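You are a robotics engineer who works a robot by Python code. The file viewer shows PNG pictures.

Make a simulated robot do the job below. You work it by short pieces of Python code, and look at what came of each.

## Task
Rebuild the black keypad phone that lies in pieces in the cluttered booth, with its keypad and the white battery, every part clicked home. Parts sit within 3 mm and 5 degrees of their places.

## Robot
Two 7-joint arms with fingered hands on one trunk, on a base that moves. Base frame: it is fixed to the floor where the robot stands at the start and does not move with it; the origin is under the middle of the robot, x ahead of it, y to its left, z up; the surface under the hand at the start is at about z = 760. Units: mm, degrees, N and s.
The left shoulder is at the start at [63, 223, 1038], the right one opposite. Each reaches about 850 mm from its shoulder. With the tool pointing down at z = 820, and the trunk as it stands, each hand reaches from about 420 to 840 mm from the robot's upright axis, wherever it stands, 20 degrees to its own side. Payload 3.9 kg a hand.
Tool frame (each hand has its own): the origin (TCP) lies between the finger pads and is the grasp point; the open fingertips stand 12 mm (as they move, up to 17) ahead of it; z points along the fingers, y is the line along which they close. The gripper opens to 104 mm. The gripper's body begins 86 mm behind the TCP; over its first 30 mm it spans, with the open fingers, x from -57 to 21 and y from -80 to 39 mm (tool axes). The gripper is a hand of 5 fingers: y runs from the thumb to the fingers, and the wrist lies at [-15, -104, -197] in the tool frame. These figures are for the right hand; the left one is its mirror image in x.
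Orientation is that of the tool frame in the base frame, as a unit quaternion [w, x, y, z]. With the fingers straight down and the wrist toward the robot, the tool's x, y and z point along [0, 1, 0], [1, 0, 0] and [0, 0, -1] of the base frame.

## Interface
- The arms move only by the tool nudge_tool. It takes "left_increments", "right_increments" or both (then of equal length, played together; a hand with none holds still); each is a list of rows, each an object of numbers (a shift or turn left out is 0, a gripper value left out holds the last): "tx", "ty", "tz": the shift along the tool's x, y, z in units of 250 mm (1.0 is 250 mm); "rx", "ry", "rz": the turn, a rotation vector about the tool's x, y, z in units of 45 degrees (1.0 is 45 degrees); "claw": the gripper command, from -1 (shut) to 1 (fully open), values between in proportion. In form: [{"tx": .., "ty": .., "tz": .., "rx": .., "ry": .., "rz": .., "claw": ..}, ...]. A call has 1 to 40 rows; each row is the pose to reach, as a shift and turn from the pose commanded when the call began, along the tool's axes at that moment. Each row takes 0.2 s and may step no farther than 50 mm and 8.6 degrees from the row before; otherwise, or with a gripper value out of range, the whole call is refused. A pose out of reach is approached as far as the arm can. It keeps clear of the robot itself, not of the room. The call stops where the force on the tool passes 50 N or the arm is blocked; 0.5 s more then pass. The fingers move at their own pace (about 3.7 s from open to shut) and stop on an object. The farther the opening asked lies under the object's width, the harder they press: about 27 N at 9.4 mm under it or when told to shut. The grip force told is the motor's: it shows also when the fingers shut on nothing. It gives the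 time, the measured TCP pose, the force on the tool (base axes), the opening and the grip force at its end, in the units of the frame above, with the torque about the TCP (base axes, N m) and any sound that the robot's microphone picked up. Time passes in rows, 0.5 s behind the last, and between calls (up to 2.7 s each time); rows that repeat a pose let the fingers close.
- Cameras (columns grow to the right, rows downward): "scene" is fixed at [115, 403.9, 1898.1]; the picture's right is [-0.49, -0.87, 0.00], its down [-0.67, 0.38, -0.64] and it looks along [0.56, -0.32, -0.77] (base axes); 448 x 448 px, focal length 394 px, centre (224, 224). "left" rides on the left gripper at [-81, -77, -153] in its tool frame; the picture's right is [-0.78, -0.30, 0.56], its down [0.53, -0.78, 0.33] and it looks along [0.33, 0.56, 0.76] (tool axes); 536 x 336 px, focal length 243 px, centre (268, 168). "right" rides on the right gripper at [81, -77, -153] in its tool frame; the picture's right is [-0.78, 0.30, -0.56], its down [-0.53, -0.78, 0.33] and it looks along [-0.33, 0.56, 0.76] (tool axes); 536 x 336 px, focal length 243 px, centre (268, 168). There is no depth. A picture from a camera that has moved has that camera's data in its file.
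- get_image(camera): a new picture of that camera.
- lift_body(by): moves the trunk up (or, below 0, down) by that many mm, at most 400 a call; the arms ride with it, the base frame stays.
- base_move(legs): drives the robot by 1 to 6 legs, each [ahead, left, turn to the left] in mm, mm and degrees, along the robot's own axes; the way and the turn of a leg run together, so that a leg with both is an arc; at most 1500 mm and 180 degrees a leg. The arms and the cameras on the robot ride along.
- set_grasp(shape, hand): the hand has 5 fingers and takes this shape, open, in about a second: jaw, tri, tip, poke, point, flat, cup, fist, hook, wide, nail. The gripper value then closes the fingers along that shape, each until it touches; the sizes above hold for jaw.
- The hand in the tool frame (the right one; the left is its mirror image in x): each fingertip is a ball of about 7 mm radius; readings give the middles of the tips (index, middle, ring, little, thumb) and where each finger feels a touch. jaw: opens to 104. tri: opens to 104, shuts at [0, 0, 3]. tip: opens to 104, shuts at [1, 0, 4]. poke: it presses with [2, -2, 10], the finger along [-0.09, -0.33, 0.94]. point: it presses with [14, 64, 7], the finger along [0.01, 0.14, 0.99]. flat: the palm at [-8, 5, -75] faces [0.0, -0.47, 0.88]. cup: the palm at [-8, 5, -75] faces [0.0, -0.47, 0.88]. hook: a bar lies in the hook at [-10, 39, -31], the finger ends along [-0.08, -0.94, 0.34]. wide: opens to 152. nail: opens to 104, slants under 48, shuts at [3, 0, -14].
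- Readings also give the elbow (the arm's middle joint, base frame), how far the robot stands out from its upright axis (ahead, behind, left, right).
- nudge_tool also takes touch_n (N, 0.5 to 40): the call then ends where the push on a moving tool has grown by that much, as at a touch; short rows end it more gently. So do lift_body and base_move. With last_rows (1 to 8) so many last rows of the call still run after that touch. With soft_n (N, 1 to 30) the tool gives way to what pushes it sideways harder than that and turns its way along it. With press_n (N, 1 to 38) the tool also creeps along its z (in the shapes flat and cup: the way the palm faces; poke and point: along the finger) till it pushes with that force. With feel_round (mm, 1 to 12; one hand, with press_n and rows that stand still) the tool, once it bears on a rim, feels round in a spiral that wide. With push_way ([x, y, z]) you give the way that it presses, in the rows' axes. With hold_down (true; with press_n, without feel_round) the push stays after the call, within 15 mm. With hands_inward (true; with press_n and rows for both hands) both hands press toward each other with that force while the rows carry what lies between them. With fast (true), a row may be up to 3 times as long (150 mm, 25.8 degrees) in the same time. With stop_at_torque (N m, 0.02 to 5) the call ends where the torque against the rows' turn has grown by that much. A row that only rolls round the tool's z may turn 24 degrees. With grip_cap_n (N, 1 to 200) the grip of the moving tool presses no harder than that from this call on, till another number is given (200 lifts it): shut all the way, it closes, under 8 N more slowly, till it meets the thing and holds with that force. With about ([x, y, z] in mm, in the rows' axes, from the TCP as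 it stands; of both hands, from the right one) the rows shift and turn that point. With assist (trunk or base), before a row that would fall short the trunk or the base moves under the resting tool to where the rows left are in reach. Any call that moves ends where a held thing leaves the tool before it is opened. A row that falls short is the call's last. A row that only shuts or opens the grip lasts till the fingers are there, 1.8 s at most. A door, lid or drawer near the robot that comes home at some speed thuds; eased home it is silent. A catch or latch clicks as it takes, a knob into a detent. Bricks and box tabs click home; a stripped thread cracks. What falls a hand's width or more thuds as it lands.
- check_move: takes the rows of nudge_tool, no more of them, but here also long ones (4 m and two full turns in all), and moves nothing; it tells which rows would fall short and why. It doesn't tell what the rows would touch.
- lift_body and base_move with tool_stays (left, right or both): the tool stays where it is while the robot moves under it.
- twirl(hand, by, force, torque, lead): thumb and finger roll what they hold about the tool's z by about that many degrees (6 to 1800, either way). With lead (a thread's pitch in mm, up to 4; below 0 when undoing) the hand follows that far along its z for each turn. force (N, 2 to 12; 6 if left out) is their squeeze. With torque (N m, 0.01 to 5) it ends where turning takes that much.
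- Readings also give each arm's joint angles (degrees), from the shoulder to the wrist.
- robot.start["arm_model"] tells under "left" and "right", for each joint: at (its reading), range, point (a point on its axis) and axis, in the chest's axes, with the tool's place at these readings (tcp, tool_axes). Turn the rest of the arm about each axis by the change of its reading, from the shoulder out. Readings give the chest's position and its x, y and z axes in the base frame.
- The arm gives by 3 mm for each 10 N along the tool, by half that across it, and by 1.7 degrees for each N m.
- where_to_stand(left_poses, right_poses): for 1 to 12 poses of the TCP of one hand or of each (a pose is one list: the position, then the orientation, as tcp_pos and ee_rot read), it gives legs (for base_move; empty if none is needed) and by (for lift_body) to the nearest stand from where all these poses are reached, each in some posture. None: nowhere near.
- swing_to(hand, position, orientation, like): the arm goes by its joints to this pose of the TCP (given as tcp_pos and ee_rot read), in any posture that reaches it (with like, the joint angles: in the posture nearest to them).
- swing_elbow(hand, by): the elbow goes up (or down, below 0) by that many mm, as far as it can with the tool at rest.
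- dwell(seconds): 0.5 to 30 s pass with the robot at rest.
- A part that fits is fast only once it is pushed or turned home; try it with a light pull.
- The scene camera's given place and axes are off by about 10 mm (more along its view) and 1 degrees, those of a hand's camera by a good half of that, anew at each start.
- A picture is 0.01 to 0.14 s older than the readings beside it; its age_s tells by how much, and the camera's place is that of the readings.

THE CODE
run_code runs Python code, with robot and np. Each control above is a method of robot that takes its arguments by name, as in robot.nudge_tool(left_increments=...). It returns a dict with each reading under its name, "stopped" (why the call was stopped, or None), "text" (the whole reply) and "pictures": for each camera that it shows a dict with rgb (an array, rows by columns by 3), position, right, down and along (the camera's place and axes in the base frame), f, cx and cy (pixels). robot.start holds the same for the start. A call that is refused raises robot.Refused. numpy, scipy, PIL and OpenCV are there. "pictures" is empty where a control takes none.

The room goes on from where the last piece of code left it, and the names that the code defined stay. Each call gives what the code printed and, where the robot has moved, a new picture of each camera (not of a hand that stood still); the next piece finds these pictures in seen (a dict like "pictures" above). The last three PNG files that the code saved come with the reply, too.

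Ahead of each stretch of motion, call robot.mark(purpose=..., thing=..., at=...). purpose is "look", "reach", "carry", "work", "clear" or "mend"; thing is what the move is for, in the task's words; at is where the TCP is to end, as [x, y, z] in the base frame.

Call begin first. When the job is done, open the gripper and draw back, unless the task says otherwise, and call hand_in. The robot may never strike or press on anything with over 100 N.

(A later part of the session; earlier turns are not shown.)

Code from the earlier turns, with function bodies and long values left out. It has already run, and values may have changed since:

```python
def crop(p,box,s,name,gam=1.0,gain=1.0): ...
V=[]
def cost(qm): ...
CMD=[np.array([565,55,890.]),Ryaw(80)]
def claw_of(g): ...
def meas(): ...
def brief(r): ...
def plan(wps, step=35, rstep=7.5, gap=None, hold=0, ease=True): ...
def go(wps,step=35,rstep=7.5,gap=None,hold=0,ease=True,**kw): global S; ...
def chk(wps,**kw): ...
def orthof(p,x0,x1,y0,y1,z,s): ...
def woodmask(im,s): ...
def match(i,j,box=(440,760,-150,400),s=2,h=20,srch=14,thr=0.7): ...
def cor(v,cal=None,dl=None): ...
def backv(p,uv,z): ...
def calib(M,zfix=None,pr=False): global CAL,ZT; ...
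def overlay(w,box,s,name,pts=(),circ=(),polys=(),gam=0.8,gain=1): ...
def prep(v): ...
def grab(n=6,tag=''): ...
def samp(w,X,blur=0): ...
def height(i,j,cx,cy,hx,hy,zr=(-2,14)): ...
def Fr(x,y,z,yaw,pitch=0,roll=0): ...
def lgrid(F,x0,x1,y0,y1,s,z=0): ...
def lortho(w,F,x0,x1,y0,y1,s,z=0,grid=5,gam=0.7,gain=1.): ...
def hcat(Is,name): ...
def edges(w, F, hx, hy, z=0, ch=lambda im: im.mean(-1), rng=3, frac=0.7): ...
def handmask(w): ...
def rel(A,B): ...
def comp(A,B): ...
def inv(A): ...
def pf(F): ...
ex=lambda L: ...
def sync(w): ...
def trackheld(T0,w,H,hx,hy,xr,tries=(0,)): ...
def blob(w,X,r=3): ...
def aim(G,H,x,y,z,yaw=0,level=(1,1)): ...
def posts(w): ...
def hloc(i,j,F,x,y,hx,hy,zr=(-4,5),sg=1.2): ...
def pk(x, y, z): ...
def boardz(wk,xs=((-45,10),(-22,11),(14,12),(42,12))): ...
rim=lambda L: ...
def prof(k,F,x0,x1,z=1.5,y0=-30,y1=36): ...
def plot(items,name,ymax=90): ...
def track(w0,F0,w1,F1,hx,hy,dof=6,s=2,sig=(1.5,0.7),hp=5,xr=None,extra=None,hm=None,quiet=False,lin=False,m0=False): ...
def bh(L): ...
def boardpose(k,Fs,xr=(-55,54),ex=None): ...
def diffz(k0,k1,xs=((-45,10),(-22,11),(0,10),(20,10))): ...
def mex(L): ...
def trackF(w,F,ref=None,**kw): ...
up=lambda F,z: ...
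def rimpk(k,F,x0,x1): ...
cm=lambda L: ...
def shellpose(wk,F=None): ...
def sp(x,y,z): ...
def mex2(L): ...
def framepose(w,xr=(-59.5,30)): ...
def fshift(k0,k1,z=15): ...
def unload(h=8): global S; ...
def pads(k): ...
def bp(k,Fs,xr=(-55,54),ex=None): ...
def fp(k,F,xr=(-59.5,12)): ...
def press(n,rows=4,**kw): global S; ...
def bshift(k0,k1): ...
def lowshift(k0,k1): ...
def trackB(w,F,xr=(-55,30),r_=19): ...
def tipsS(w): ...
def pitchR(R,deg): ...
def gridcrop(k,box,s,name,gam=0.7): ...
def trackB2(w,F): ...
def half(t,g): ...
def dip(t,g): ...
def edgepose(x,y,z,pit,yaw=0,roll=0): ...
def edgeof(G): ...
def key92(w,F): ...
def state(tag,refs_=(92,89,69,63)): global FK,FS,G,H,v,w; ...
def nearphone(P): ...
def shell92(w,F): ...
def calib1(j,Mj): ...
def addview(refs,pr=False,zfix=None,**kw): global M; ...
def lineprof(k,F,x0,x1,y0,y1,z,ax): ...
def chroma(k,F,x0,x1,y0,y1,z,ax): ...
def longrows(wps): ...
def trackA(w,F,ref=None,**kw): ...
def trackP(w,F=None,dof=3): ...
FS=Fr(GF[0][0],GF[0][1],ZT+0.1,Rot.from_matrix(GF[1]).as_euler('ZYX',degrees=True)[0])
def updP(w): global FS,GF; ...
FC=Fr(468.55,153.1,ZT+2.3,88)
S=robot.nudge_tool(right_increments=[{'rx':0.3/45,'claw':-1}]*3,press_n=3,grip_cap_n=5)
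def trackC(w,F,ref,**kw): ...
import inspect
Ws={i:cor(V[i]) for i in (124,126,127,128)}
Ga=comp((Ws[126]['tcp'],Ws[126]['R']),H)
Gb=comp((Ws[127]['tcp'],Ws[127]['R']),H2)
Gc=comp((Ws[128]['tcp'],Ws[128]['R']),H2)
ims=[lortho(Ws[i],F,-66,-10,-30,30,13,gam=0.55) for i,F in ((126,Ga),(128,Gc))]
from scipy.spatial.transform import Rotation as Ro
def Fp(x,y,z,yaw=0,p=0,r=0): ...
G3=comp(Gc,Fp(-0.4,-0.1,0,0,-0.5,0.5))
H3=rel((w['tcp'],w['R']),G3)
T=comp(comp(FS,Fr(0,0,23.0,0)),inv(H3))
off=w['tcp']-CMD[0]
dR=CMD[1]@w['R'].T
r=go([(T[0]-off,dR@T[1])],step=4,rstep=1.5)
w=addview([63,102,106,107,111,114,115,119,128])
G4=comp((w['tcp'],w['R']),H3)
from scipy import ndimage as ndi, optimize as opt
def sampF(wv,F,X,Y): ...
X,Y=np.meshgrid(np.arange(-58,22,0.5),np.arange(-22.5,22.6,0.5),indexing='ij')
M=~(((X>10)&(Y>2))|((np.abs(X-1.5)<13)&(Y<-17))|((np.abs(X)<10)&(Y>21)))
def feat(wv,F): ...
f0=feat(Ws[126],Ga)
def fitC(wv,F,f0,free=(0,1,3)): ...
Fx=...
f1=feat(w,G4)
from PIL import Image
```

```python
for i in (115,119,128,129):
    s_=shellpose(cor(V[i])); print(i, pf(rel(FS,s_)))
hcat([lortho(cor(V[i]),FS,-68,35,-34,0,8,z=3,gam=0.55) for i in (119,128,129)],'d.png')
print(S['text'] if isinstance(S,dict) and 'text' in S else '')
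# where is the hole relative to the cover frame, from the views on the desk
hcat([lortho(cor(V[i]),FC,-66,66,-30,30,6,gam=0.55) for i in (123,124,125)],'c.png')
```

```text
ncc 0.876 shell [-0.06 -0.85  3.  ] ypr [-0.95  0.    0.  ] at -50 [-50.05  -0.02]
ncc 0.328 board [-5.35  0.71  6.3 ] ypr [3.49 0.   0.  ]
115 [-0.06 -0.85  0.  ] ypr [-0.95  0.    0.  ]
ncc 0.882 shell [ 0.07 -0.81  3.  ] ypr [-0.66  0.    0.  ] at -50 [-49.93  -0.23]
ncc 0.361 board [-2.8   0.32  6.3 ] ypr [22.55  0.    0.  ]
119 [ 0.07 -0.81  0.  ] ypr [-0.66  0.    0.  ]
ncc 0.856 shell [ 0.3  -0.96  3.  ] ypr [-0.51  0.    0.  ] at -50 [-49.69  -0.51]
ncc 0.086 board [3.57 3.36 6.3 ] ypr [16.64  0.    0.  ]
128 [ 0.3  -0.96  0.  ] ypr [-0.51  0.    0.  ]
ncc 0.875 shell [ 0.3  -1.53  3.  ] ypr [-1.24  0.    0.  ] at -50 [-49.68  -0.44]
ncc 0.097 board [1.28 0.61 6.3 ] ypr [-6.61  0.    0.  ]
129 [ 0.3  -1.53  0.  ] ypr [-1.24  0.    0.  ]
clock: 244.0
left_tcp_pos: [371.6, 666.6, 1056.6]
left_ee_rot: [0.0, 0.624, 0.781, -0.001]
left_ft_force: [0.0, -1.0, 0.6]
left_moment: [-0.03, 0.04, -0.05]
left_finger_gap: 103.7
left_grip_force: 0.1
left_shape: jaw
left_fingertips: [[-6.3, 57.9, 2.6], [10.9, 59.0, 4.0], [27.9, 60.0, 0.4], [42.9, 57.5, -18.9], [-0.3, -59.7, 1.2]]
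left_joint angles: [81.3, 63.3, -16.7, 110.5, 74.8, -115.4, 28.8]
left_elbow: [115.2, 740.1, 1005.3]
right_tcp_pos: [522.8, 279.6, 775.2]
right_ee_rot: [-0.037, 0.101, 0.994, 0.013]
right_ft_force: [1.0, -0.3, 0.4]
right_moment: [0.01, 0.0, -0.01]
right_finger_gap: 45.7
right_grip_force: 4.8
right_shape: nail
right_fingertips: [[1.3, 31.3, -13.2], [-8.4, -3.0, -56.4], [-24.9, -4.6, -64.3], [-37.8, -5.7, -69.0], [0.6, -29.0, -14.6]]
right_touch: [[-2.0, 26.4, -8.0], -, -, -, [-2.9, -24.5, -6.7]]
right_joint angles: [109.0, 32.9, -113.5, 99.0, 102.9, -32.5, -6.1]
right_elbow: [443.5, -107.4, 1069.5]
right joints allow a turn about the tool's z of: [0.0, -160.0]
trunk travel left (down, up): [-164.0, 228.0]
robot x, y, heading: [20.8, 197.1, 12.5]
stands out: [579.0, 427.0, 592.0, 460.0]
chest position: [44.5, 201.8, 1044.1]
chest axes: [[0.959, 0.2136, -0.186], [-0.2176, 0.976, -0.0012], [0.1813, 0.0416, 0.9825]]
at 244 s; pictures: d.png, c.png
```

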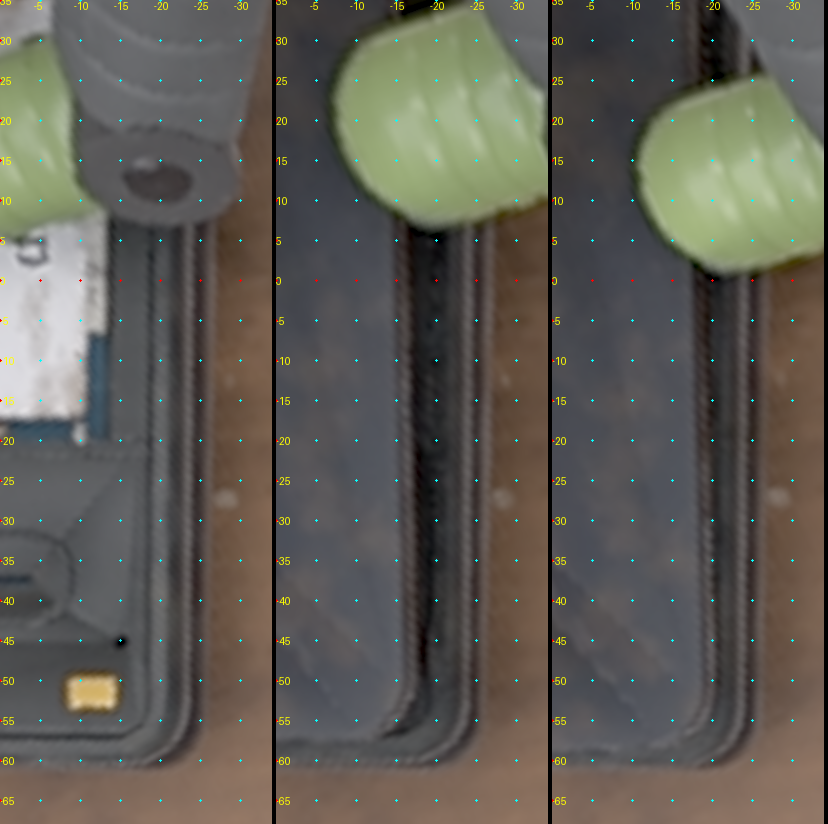

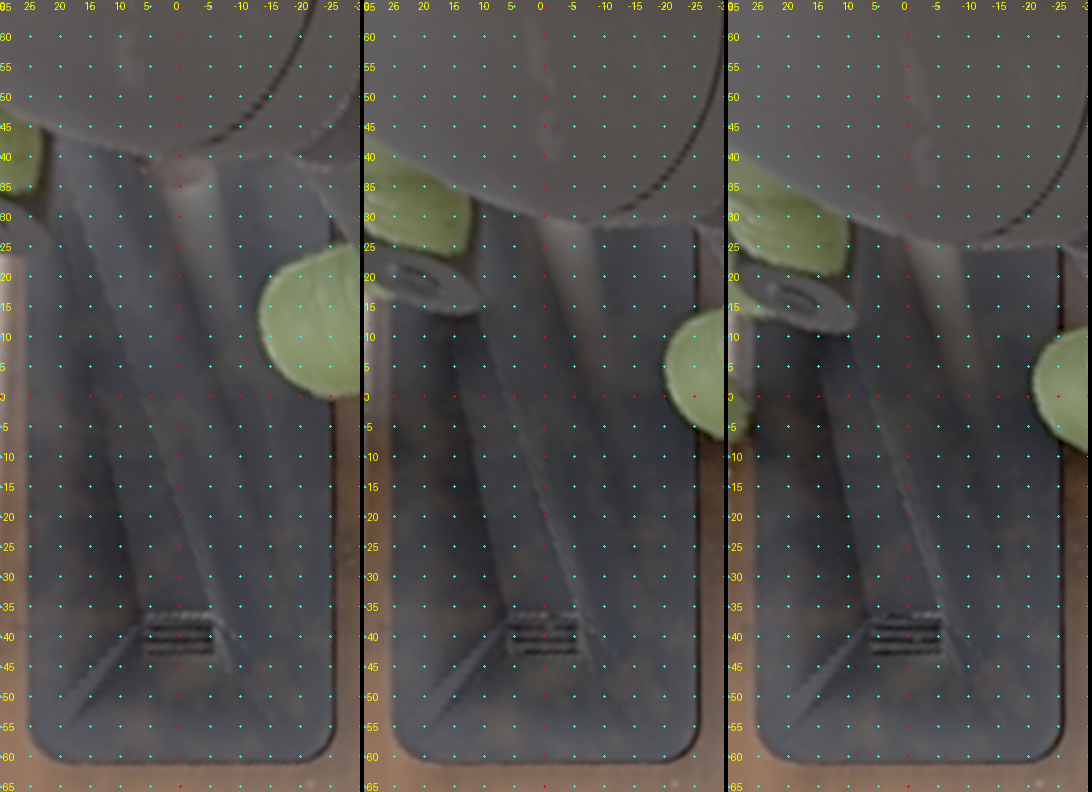

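```python
G4=comp(FS,Fp(1.29,0.7,23.06,0.85,-1.2,0.3)); H4=rel((w['tcp'],w['R']),G4)
T=comp(comp(FS,Fp(0.1,-0.4,21.5,-0.15,-0.8,0.3)),inv(H4))
off=w['tcp']-CMD[0]; dR=CMD[1]@w['R'].T
r=go([(T[0]-off,dR@T[1])],step=2,rstep=1.0); 
v=grab(10,tag='cover aligned'); w=addview([63,102,106,107,111,114,115,119,128,129])
G5=comp((w['tcp'],w['R']),H4); print(pf(rel(FS,G5)))
for fr in ((0,1,3),(0,1,3,4)):
    Fx=fitC(w,G5,f0,fr); print('   ',pf(rel(FS,Fx)))
hcat([lortho(Ws[126],Ga,-68,30,-32,32,8,gam=0.55),lortho(w,Fx,-68,30,-32,32,8,gam=0.55)],'d.png')
```

```text
stopped: None | clock: 244.7 | tcp_pos: [520.4, 279.7, 772.1] | ee_rot: [-0.042, 0.106, 0.993, 0.013] | ft_force: [-0.2, 0.6, -0.3] | moment: [0.01, -0.02, 0.02] | finger_gap: 45.7 | grip_force: 5.0 | fingertips: [[1.3, 31.3, -13.2], [-8.4, -3.0, -56.4], [-24.9, -4.6, -64.3], [-37.8, -5.7, -69.0], [0.6, -29.0, -14.6]] | touch: [[-2.4, 26.8, -7.6], -, -, -, [-2.2, -23.8, -6.6]] | joint angles: [108.8, 33.0, -113.7, 99.2, 102.7, -32.2, -5.3] | elbow: [445.0, -106.7, 1068.8] | right joints allow a turn about the tool's z of: [0.0, -160.0]
Traceback (most recent call last):
  File "code190", line 5, in <module>
    v=grab(10,tag='cover aligned'); w=addview([63,102,106,107,111,114,115,119,128,129])
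                                      ~~~~~~~^^^^^^^^^^^^^^^^^^^^^^^^^^^^^^^^^^^^^^^^^^
  File "code146", line 12, in addview
    new=sum([match(i,j,**kw) for i in refs],[]); M=M+new; e=calib1(j,new) if new else -1; w=cor(V[j]); print('view',j,'n',len(new),'px',round(e,3),'tcp',w['tcp'],'cmd',CMD[0],'dl',V[j]['dl'],'psi',round(np.degrees(np.arctan2(w['R'][1,1],w['R'][0,1])),2)); return w
                                                   ~^~~~
ValueError: setting an array element with a sequence. The requested array has an inhomogeneous shape after 2 dimensions. The detected shape was (302, 7) + inhomogeneous part.
at 245 s; pictures: scene
```

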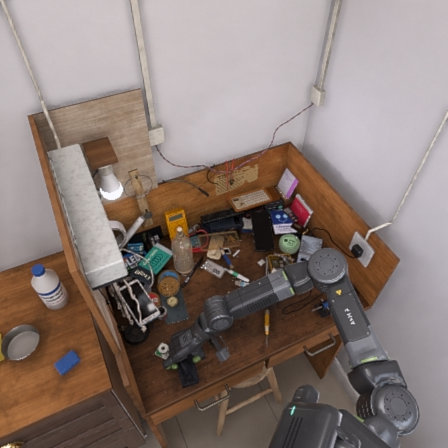

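```python
MC=M; M=[]
XC,YC=X,Y
def feat(wv,F):
    a=sampF(wv,F,XC,YC); c=(a[...,0]-a[...,2])/(a.sum(-1)+10)
    m=MC.astype(float)
    g=lambda q,s: ndi.gaussian_filter(q*m,s)/np.maximum(ndi.gaussian_filter(m,s),1e-3)
    return (g(c,1.6)-g(c,10))*MC
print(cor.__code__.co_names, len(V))
w=addview([63,102,106,107,111,114,115,119,128,129])
G5=comp((w['tcp'],w['R']),H4); print(pf(rel(FS,G5)))
for fr in ((0,1,3),(0,1,3,4)):
    Fx=fitC(w,G5,f0,fr); print('   ',pf(rel(FS,Fx)))
hcat([lortho(Ws[126],Ga,-68,30,-32,32,8,gam=0.55),lortho(w,Fx,-68,30,-32,32,8,gam=0.55)],'d.png')
```

```text
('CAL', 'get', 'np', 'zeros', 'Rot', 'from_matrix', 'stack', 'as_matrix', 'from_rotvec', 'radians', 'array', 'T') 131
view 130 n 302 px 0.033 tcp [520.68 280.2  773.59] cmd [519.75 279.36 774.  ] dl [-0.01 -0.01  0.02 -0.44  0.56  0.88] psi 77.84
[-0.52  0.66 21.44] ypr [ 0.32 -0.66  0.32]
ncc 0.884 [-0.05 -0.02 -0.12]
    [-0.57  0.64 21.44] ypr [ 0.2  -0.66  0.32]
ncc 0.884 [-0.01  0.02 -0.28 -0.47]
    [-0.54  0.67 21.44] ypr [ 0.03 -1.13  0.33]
at 245 s; pictures: d.png
```

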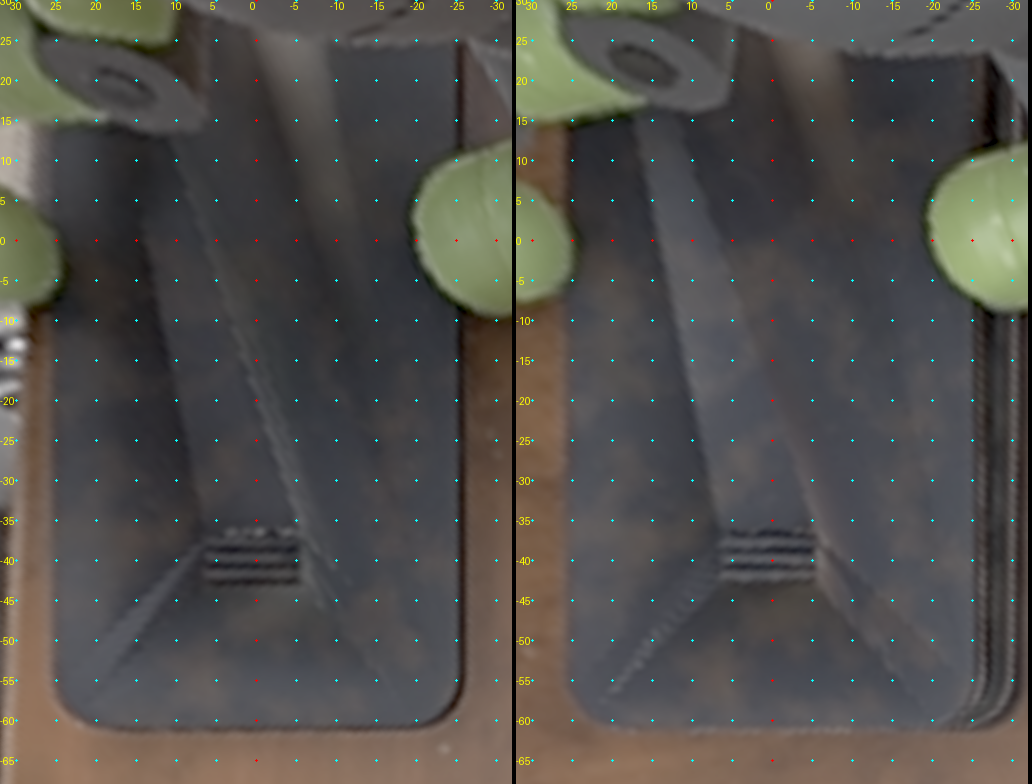

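```python
H5=rel((w['tcp'],w['R']),Fx)
d=FS[1]@np.array([0.6,-0.9,0])
p1=CMD[0]+d+np.array([0,0,-0.5]); p2=p1+np.array([0,0,-3.8])
r=go([(p1,CMD[1]),(p2,CMD[1])],step=1.2,touch_n=2.0)
v=grab(10,tag='cover touch'); w=addview([63,106,111,115,119,128,129,130])
G6=comp((w['tcp'],w['R']),H5); print(pf(rel(FS,G6)))
for fr in ((0,1,3),(0,1,3,4)):
    Fx=fitC(w,G6,f0,fr); print('   ',pf(rel(FS,Fx)))
s_=shellpose(w)
crop(w,(160,130,340,290),6,'c.png',0.6)
```

```text
stopped: stopped in row 6 (right hand): the force on the tool changed by as much as was asked; the commanded pose now lies on the row's line, as far along as the tool got | clock: 246.5 | tcp_pos: [521.9, 277.6, 770.0] | ee_rot: [-0.042, 0.106, 0.993, 0.013] | ft_force: [0.3, 0.4, -0.8] | moment: [0.0, 0.04, 0.0] | finger_gap: 45.7 | grip_force: 5.4 | fingertips: [[1.3, 31.3, -13.2], [-8.4, -3.0, -56.4], [-24.9, -4.6, -64.3], [-37.8, -5.7, -69.0], [0.6, -29.0, -14.6]] | touch: [[-1.3, 26.7, -8.0], -, -, -, [-2.0, -24.0, -7.3]] | joint angles: [108.4, 33.2, -113.6, 99.1, 102.5, -32.2, -5.7] | elbow: [445.7, -106.4, 1068.4] | right joints allow a turn about the tool's z of: [0.0, -160.0] | heard: snap | stopped in row 6 (right hand): the force on the tool changed by as much as was asked; the commanded pose now lies on the row's line, as far along as the tool got
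view 131 n 231 px 0.031 tcp [521.42 278.22 770.41] cmd [520.15 278.35 770.  ] dl [-0.07 -0.02  0.03 -0.69  0.14  0.04] psi 77.86
[ 0.6  -1.09 18.27] ypr [ 0.06 -1.12  0.24]
ncc 0.883 [-0.04  0.07 -0.56]
    [ 0.56 -1.02 18.27] ypr [-0.5  -1.12  0.25]
ncc 0.884 [-0.13 -0.   -0.22  0.98]
    [ 0.47 -1.09 18.26] ypr [-0.16 -0.14  0.25]
ncc 0.89 shell [ 0.48 -1.51  3.  ] ypr [-1.15  0.    0.  ] at -50 [-49.51  -0.51]
ncc 0.109 board [-2.56 -4.02  6.3 ] ypr [-8.83  0.    0.  ]
at 246 s; pictures: scene, right, c.png
```

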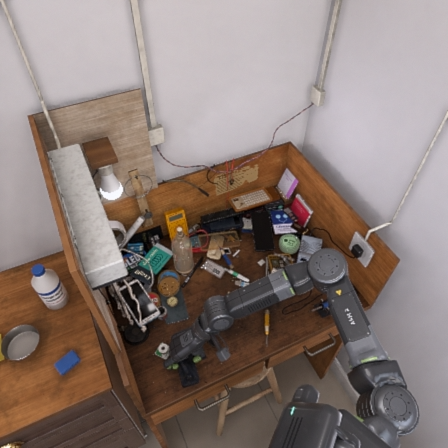

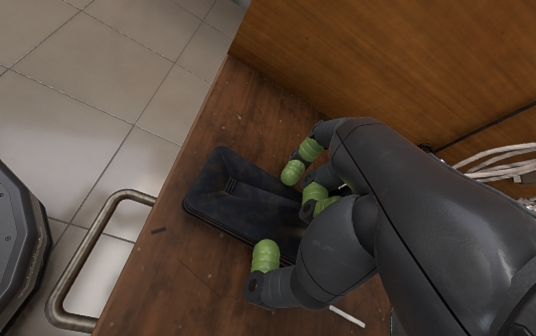

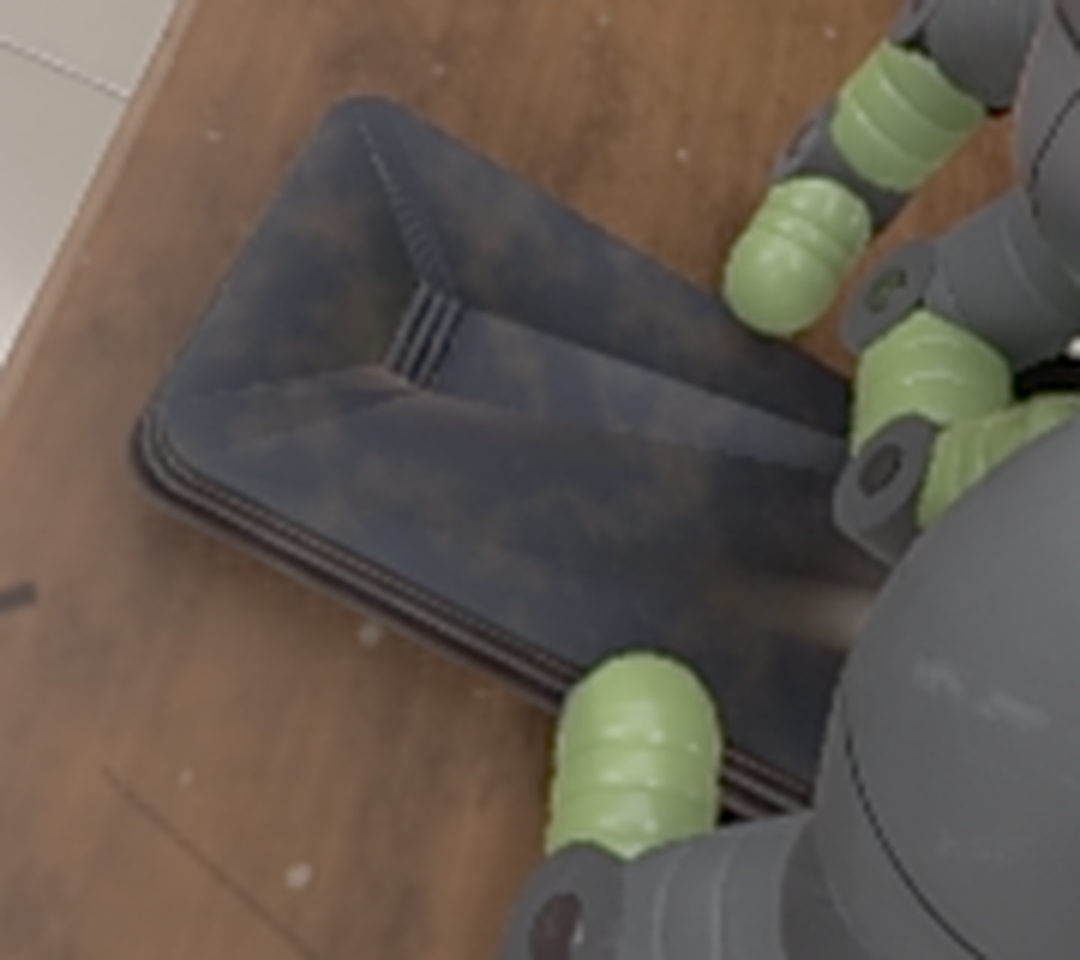

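```python
robot.mark(purpose="work",thing="back cover",at=[float(x) for x in CMD[0]-np.array([0,0,1.5])])
H6=rel((w['tcp'],w['R']),Fx)
r=press(14,rows=6)
v=grab(10,tag='cover pressed'); w=addview([63,106,111,115,119,129,130,131])
G7=comp((w['tcp'],w['R']),H6); print(pf(rel(FS,G7)))
for fr in ((0,1,3),(0,1,3,4),(0,1,2,3,4)):
    Fx=fitC(w,G7,f0,fr); print('   ',pf(rel(FS,Fx)))
s_=shellpose(w)
crop(w,(160,130,340,290),6,'c.png',0.6)
```

```text
stopped: None | clock: 247.8 | tcp_pos: [520.0, 280.0, 769.1] | ee_rot: [-0.04, 0.106, 0.993, 0.015] | ft_force: [-1.0, -4.3, 14.1] | mean force: [0.03, -3.16, 11.72] | moment: [-0.06, 0.0, 0.02] | finger_gap: 45.5 | grip_force: 4.9 | fingertips: [[1.3, 31.3, -13.2], [-8.4, -3.0, -56.4], [-24.9, -4.6, -64.3], [-37.8, -5.7, -69.0], [0.6, -29.0, -14.6]] | touch: [[-2.2, 26.5, -9.2], -, -, -, [-0.7, -24.2, -7.9]] | joint angles: [107.9, 33.1, -113.5, 98.9, 102.0, -31.8, -5.4] | elbow: [440.4, -104.2, 1067.0] | right joints allow a turn about the tool's z of: [0.0, -160.0]
view 132 n 236 px 0.029 tcp [521.22 279.2  768.91] cmd [520.15 278.35 770.  ] dl [-0.    0.07  0.04  0.47 -0.44 -0.09] psi 77.77
[ 0.05 -0.24 16.78] ypr [-0.26 -0.3   0.59]
ncc 0.88 [0.44 0.81 0.2 ]
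    [ 0.49  0.57 16.79] ypr [-0.06 -0.3   0.59]
ncc 0.88 [0.44 0.8  0.22 0.06]
    [ 0.49  0.57 16.79] ypr [-0.04 -0.25  0.59]
ncc 0.887 [-0.17 -0.27  2.1   0.36  0.39]
    [-0.13 -0.53 18.87] ypr [0.1  0.09 0.59]
ncc 0.89 shell [ 0.19 -0.28  3.  ] ypr [-0.53  0.    0.  ] at -50 [-49.81   0.18]
ncc 0.085 board [-4.35 -4.77  6.3 ] ypr [-10.25   0.     0.  ]
at 248 s; pictures: scene, c.png
```

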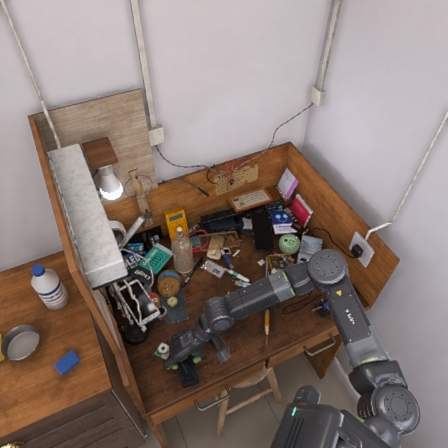

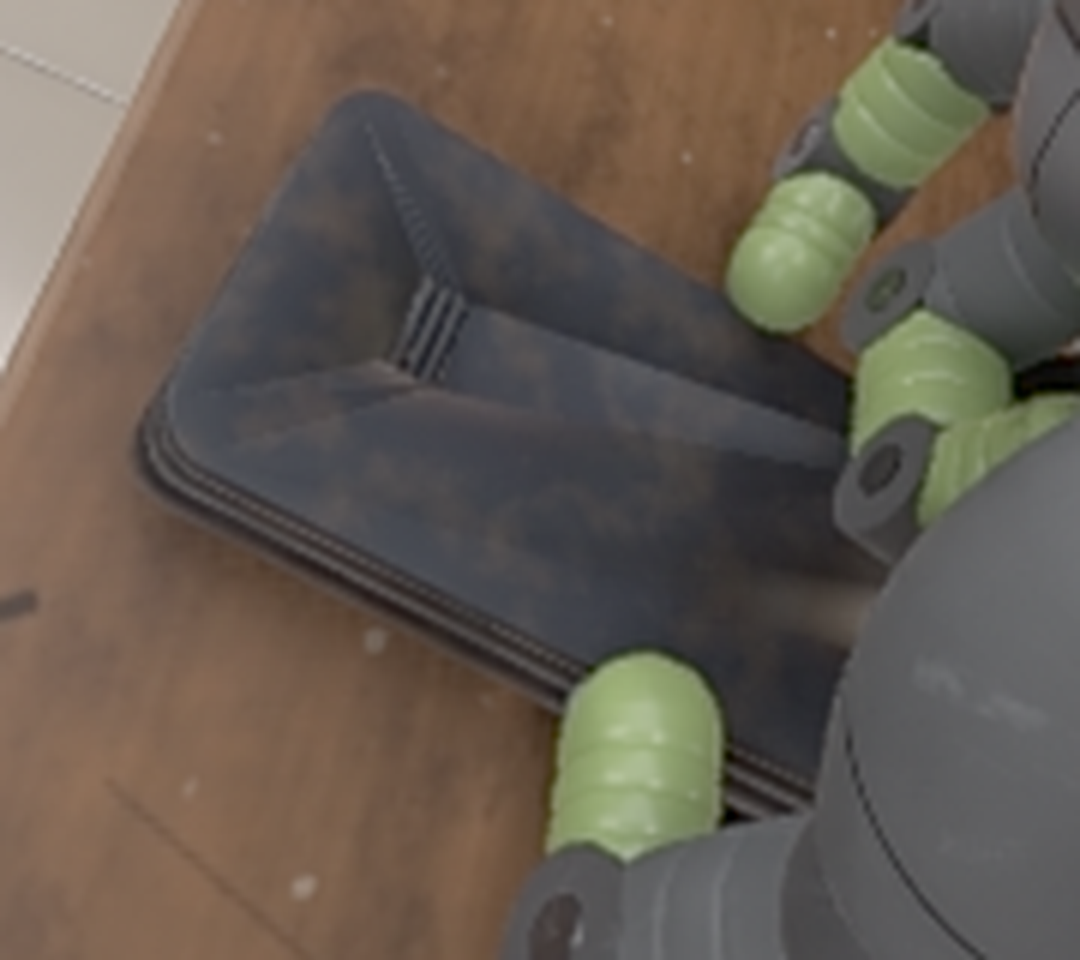

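```python
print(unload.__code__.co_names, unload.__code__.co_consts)
robot.mark(purpose="work",thing="back cover",at=[521.0,279.0,773.0])
r=unload(8)
v=grab(10,tag='cover pull'); w=addview([63,106,111,115,119,129,130,131,132])
G8=comp((w['tcp'],w['R']),H6); print(pf(rel(FS,G8)))
for fr in ((0,1,3),(0,1,3,4),(0,1,2,3,4)):
    Fx=fitC(w,G8,f0,fr); print('   ',pf(rel(FS,Fx)))
s_=shellpose(w)
crop(w,(160,130,340,290),6,'c.png',0.6)
```

```text
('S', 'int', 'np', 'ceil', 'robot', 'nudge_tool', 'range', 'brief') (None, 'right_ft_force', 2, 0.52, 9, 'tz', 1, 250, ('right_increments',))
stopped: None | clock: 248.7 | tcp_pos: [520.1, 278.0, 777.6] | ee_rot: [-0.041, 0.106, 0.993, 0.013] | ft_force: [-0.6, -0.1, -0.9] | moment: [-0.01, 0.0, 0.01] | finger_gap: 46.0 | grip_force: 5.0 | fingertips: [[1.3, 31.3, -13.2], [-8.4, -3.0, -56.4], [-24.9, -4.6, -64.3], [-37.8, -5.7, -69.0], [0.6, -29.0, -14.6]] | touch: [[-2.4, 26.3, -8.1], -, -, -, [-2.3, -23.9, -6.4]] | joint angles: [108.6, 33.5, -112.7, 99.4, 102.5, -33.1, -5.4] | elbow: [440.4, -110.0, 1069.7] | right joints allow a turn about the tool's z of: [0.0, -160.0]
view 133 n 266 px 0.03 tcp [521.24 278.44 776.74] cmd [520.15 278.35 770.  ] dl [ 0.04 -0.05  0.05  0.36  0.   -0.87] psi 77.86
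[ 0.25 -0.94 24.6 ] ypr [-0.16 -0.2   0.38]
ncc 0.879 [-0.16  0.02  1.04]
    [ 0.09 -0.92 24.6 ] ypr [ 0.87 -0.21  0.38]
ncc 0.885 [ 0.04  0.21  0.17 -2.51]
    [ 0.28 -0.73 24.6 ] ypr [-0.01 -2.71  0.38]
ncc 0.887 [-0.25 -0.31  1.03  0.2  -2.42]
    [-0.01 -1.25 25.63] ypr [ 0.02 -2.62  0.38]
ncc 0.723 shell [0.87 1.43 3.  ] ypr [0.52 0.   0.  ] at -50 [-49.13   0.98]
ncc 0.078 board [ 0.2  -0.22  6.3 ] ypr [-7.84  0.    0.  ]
at 249 s; pictures: scene, right, c.png
```

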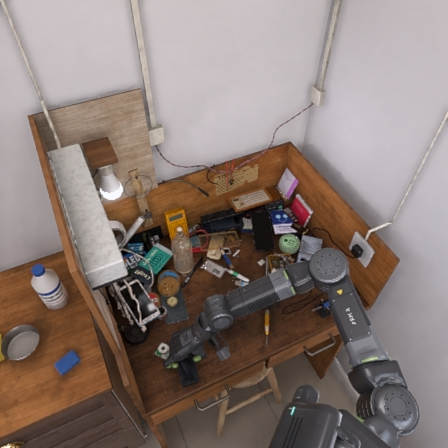

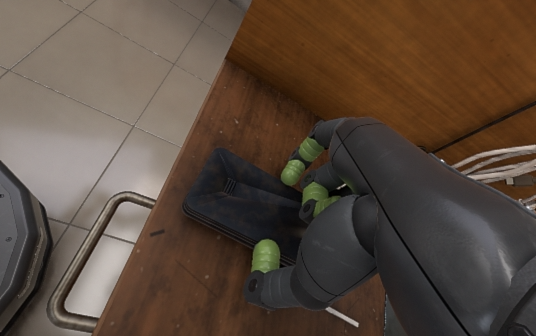

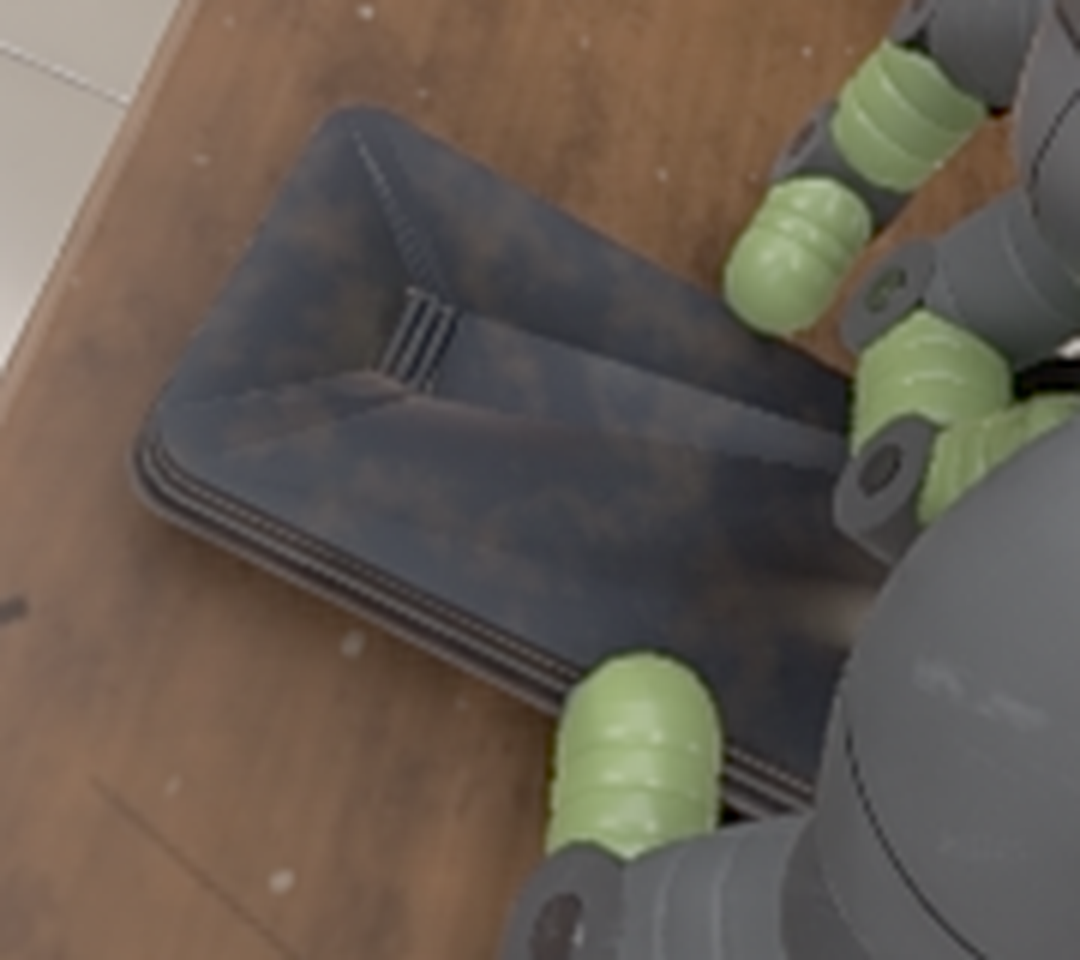

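```python
sync(w)
robot.mark(purpose="carry",thing="phone",at=[521.3,278.5,770.3])
r=go([(CMD[0]+np.array([0,0,-6.6]),CMD[1])],step=2.0,touch_n=2.0)
v=grab(10,tag='phone down'); w=addview([63,106,111,115,119,129,130,131,132]); 
G9=comp((w['tcp'],w['R']),H6); print(pf(rel(FS,G9)))
Fx=fitC(w,G9,f0,(0,1,3,4)); print('   ',pf(rel(FS,Fx)))
s_=shellpose(w)
```

```text
stopped: None | clock: 249.9 | tcp_pos: [521.1, 278.4, 770.5] | ee_rot: [-0.042, 0.106, 0.993, 0.013] | ft_force: [0.2, 0.0, -1.4] | moment: [0.02, 0.02, -0.01] | finger_gap: 46.0 | grip_force: 4.4 | fingertips: [[1.3, 31.3, -13.2], [-8.4, -3.0, -56.4], [-24.9, -4.6, -64.3], [-37.8, -5.7, -69.0], [0.6, -29.0, -14.6]] | touch: [[-1.6, 26.9, -7.4], -, -, -, [-1.9, -23.9, -6.7]] | joint angles: [107.8, 33.3, -112.8, 98.9, 102.2, -32.7, -5.7] | elbow: [442.3, -105.5, 1065.3] | right joints allow a turn about the tool's z of: [0.0, -160.0]
view 134 n 276 px 0.027 tcp [522.04 278.77 770.52] cmd [521.24 278.44 770.14] dl [ 0.03 -0.02  0.03  0.23  0.1   0.37] psi 77.88
[ 0.96 -0.44 18.37] ypr [-0.15 -0.14  0.33]
ncc 0.876 [ 0.11  0.15  0.08 -0.59]
    [ 1.08 -0.29 18.37] ypr [-0.07 -0.73  0.33]
ncc 0.883 shell [ 1.02 -0.36  3.  ] ypr [-0.42  0.    0.  ] at -50 [-48.98   0.  ]
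ncc 0.109 board [-1.07 -2.76  6.3 ] ypr [-4.19  0.    0.  ]
at 250 s; pictures: scene, right
```

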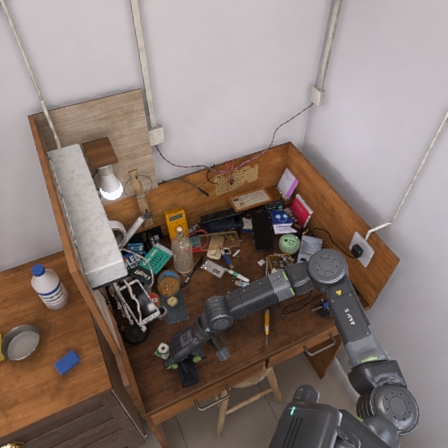

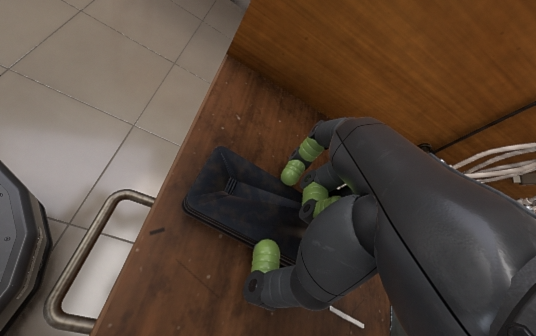

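```python
sync(w)
tgt=sp(55,-5,815)
robot.mark(purpose="clear",thing="phone",at=[float(x) for x in tgt])
r=go([(CMD[0],CMD[1])],gap=57)
wps=[(CMD[0]+np.array([0,0,22.]),CMD[1]),(tgt,80.0)]
chk(wps)
r=go(wps,step=12,gap=70)
v=grab(10,tag='after cover'); w=addview([76,89,96,103,68,119,134])
Fx=fitC(w,comp(FS,Fp(1,-0.3,18.3)),f0,(0,1,3)); print('   ',pf(rel(FS,Fx)))
Fx=fitC(w,comp(FS,Fp(1,-0.3,18.3)),f0,(0,1,2,3,4)); print('   ',pf(rel(FS,Fx)))
crop(w,(130,110,340,290),6,'c.png',0.6)
```

```text
stopped: None | clock: 251.3 | tcp_pos: [521.6, 278.6, 770.4] | ee_rot: [-0.041, 0.106, 0.993, 0.013] | ft_force: [0.1, 0.5, 0.8] | mean force: [-0.02, 0.01, -0.27] | moment: [0.02, -0.01, 0.01] | finger_gap: 56.7 | grip_force: 0.1 | fingertips: [[0.0, 34.5, -8.5], [-8.0, -2.6, -49.7], [-25.1, -5.7, -58.8], [-36.8, -7.5, -65.1], [-0.5, -35.9, -8.1]] | joint angles: [107.8, 33.3, -112.8, 98.8, 102.2, -32.7, -5.8] | elbow: [442.8, -110.4, 1064.5] | right joints allow a turn about the tool's z of: [0.0, -160.0]
every row is in reach
right fingertips at the last pose, as now bent (base frame): [[581.0, 297.0, 824.0], [582.0, 258.0, 865.0], [599.0, 252.0, 874.0], [610.0, 250.0, 881.0], [569.0, 227.0, 823.0]]
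stopped: None | clock: 253.4 | tcp_pos: [575.8, 262.4, 815.1] | ee_rot: [-0.002, 0.092, 0.996, -0.001] | ft_force: [0.1, 0.2, 0.4] | moment: [-0.01, 0.03, 0.02] | finger_gap: 70.1 | grip_force: 0.1 | fingertips: [[-0.5, 41.4, 1.7], [-8.6, -3.7, -46.9], [-24.7, -7.1, -55.4], [-36.3, -8.0, -62.3], [0.2, -42.7, 2.0]] | joint angles: [110.1, 33.9, -108.1, 91.3, 108.7, -41.1, -17.5] | elbow: [439.8, -112.1, 1078.8] | right joints allow a turn about the tool's z of: [200.0, -140.0]
view 135 n 350 px 0.031 tcp [575.06 262.92 815.32] cmd [576.52 263.54 815.  ] dl [ 0.02 -0.04  0.03 -0.36  0.6   0.11] psi 79.55
ncc 0.859 [-0.01 -0.25  0.05]
    [ 0.99 -0.55 18.3 ] ypr [0.05 0.   0.  ]
ncc 0.861 [-0.03 -0.84  1.5  -0.31 -1.1 ]
    [ 0.97 -1.14 19.8 ] ypr [-0.31 -1.1   0.  ]
at 253 s; pictures: scene, right, c.png
```

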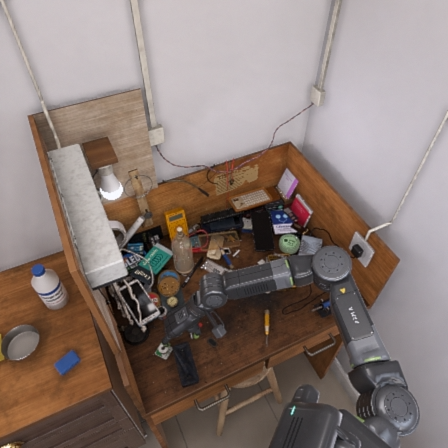

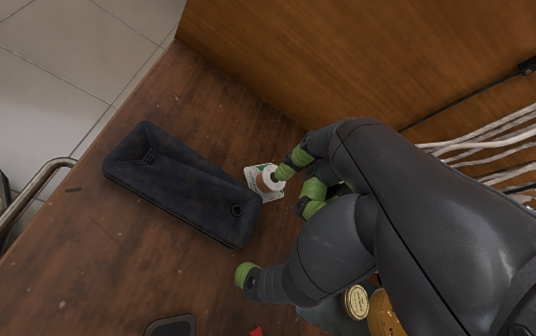

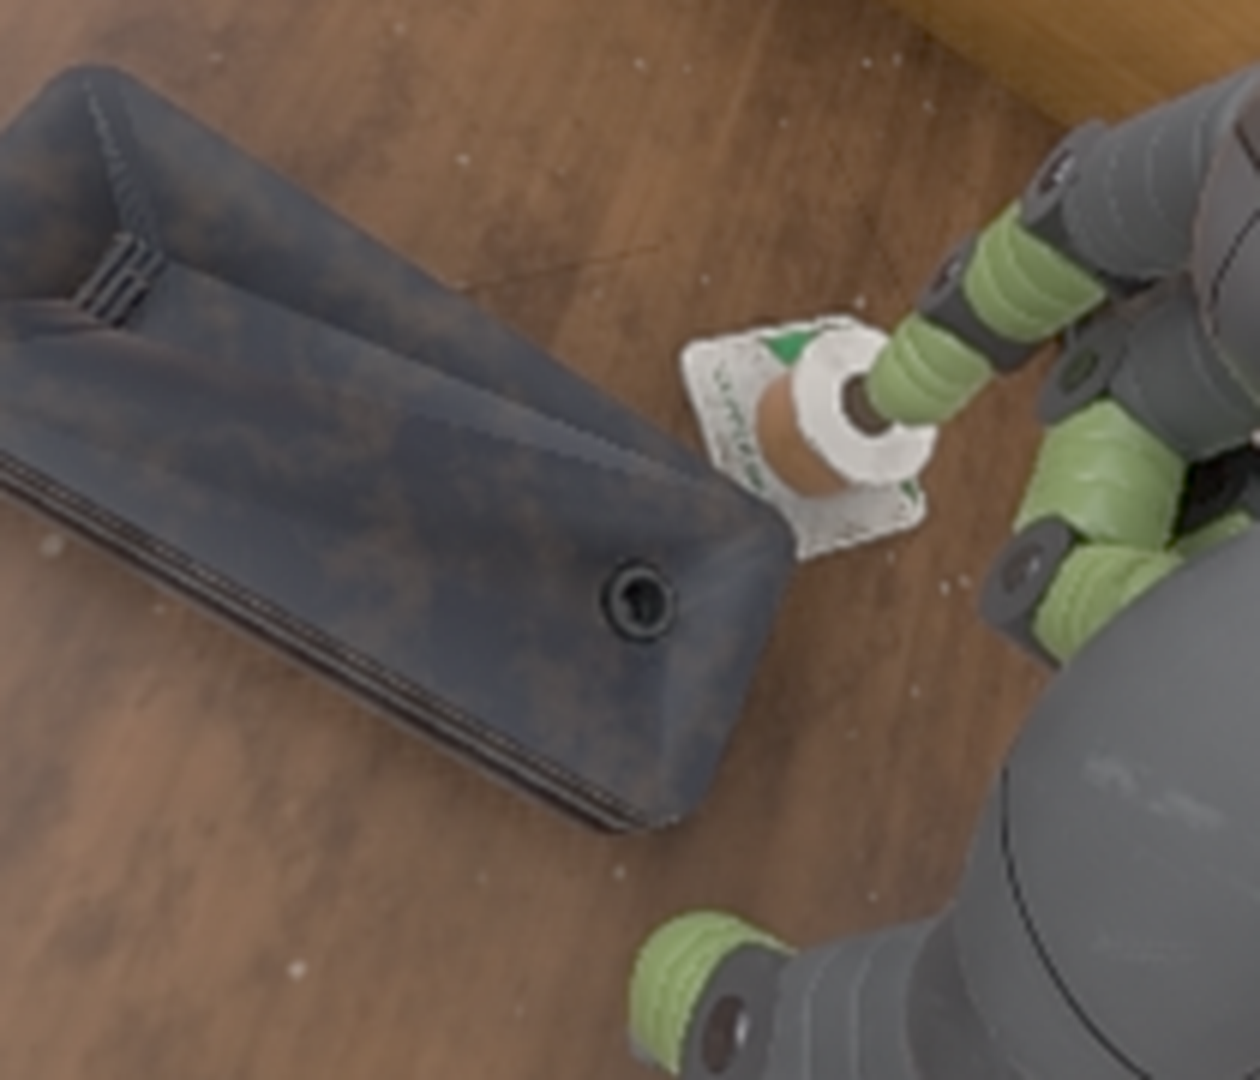

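```python
v=grab(24,tag='after cover 2'); w=addview([76,89,96,103,135])
FS2=comp(FS,Fp(1.0,-0.3,0,0))
def side(wv,F,y=-25.2):
    Xs,Zs=np.meshgrid(np.arange(-66,66,0.1),np.arange(24,-3,-0.1))
    Fs=(F[0]+y*F[1][:,1],np.stack([F[1][:,0],F[1][:,2],-F[1][:,1]],1))
    a=sampF(wv,Fs,Xs,Zs); a=255*(np.clip(a/255*1.8,0,1))**0.6
    im=Image.fromarray(a.astype(np.uint8)); from PIL import ImageDraw; d=ImageDraw.Draw(im)
    for z in range(0,24,2):
        d.text((0,(24-z)*10-5),str(z),fill=(255,255,0))
        for x in range(-60,61,20): d.point(((x+66)*10,(24-z)*10),fill=(0,255,255))
    return np.array(im)
Image.fromarray(np.vstack([side(cor(V[119]),FS),side(cor(V[130]),FS),side(cor(V[134]),FS2),side(w,FS2)])).save('c.png')
hcat([lortho(w,FS2,-66,66,-32,32,7,z=18.3,gam=0.5)],'d.png')
```

```text
view 136 n 297 px 0.021 tcp [575.05 262.92 815.33] cmd [576.52 263.54 815.  ] dl [ 0.02 -0.04  0.03 -0.36  0.59  0.11] psi 79.55
at 253 s; pictures: c.png, d.png
```

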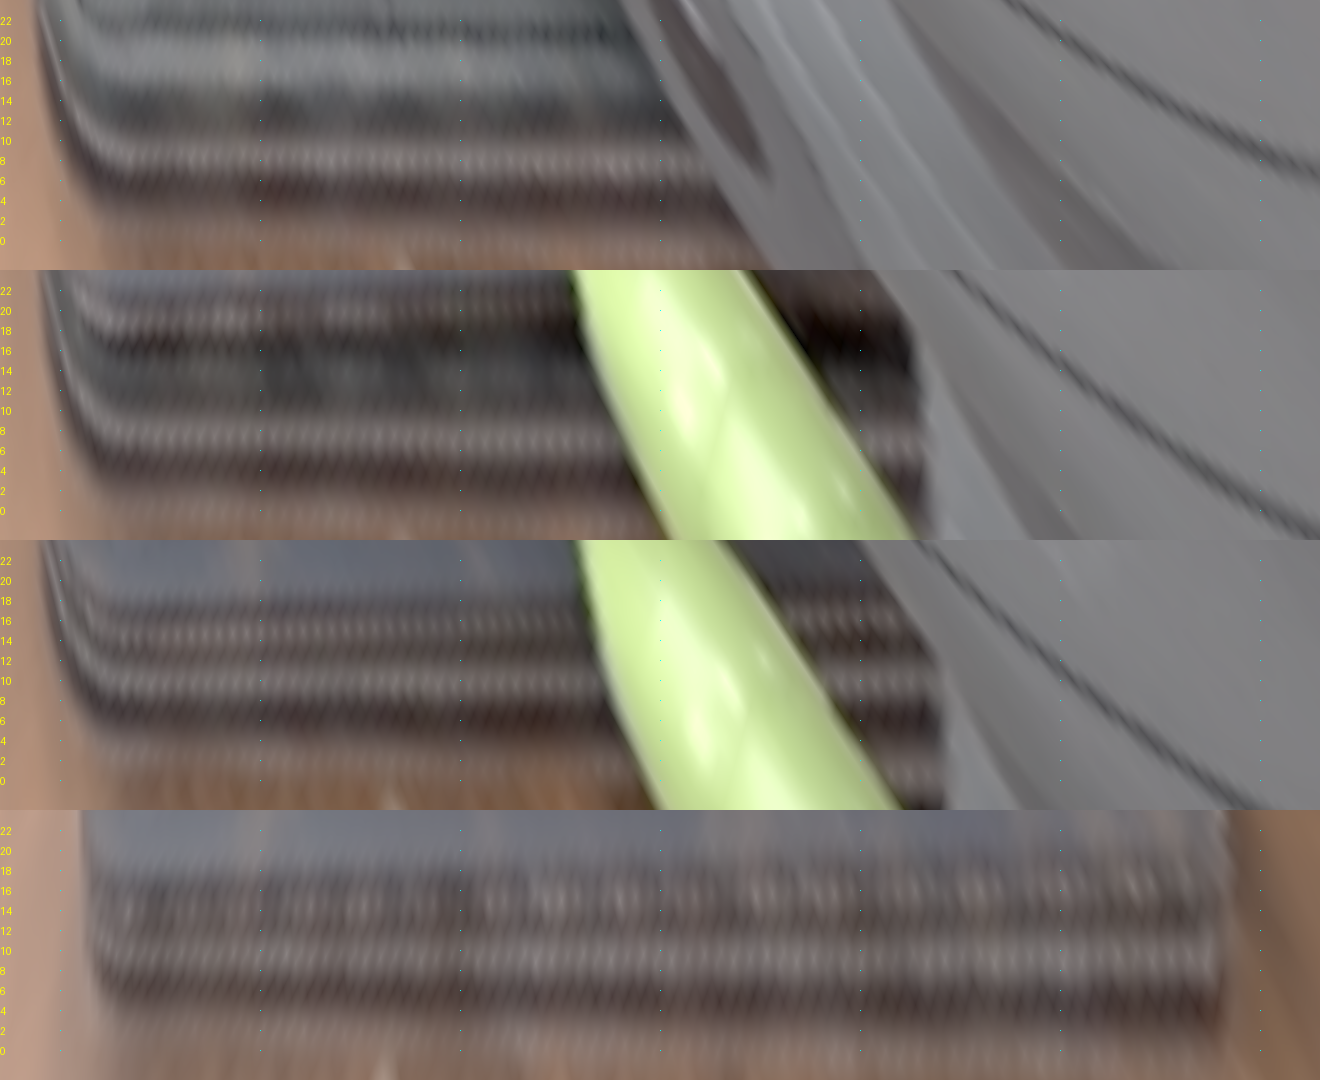

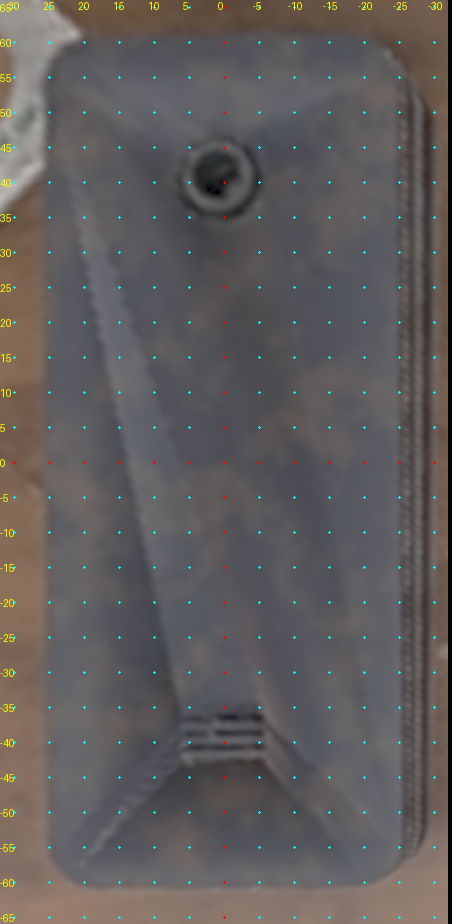

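```python
tgt=sp(44,-1.2,775.5)
robot.mark(purpose="work",thing="back cover",at=[float(x) for x in sp(44,-1.2,771)])
chk([(tgt,78.0)])
r=go([(tgt,78.0)],step=5,gap=24,touch_n=4)
v=grab(10,tag='over top end'); w=addview([76,89,96,103,135,136])
print(tipsS(w))
crop(w,(110,90,340,290),5,'c.png',0.6)
```

```text
every row is in reach
right fingertips at the last pose, as now bent (base frame): [[574.0, 309.0, 774.0], [572.0, 263.0, 823.0], [588.0, 257.0, 831.0], [600.0, 253.0, 838.0], [556.0, 227.0, 774.0]]
stopped: None | clock: 256.0 | tcp_pos: [564.7, 268.5, 776.2] | ee_rot: [-0.001, 0.108, 0.994, 0.001] | ft_force: [-0.3, 0.3, 0.4] | moment: [0.01, -0.03, 0.0] | finger_gap: 24.0 | grip_force: 0.0 | fingertips: [[2.4, 19.6, -14.2], [-9.3, -4.2, -47.7], [-24.7, -7.1, -55.4], [-35.8, -8.2, -61.6], [2.0, -20.0, -15.3]] | joint angles: [109.0, 32.5, -112.9, 93.5, 103.0, -34.4, -10.7] | elbow: [444.0, -102.6, 1070.1] | right joints allow a turn about the tool's z of: [0.0, -140.0]
view 137 n 334 px 0.031 tcp [564.75 268.97 776.23] cmd [566.55 269.55 775.5 ] dl [-0.07 -0.06 -0.03 -0.07  0.24 -0.01] psi 77.5
[array([40.1, 17.5, 30. ]), array([ 40.2, -22.1,  31.1])]
None
at 256 s; pictures: scene, right, c.png
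```

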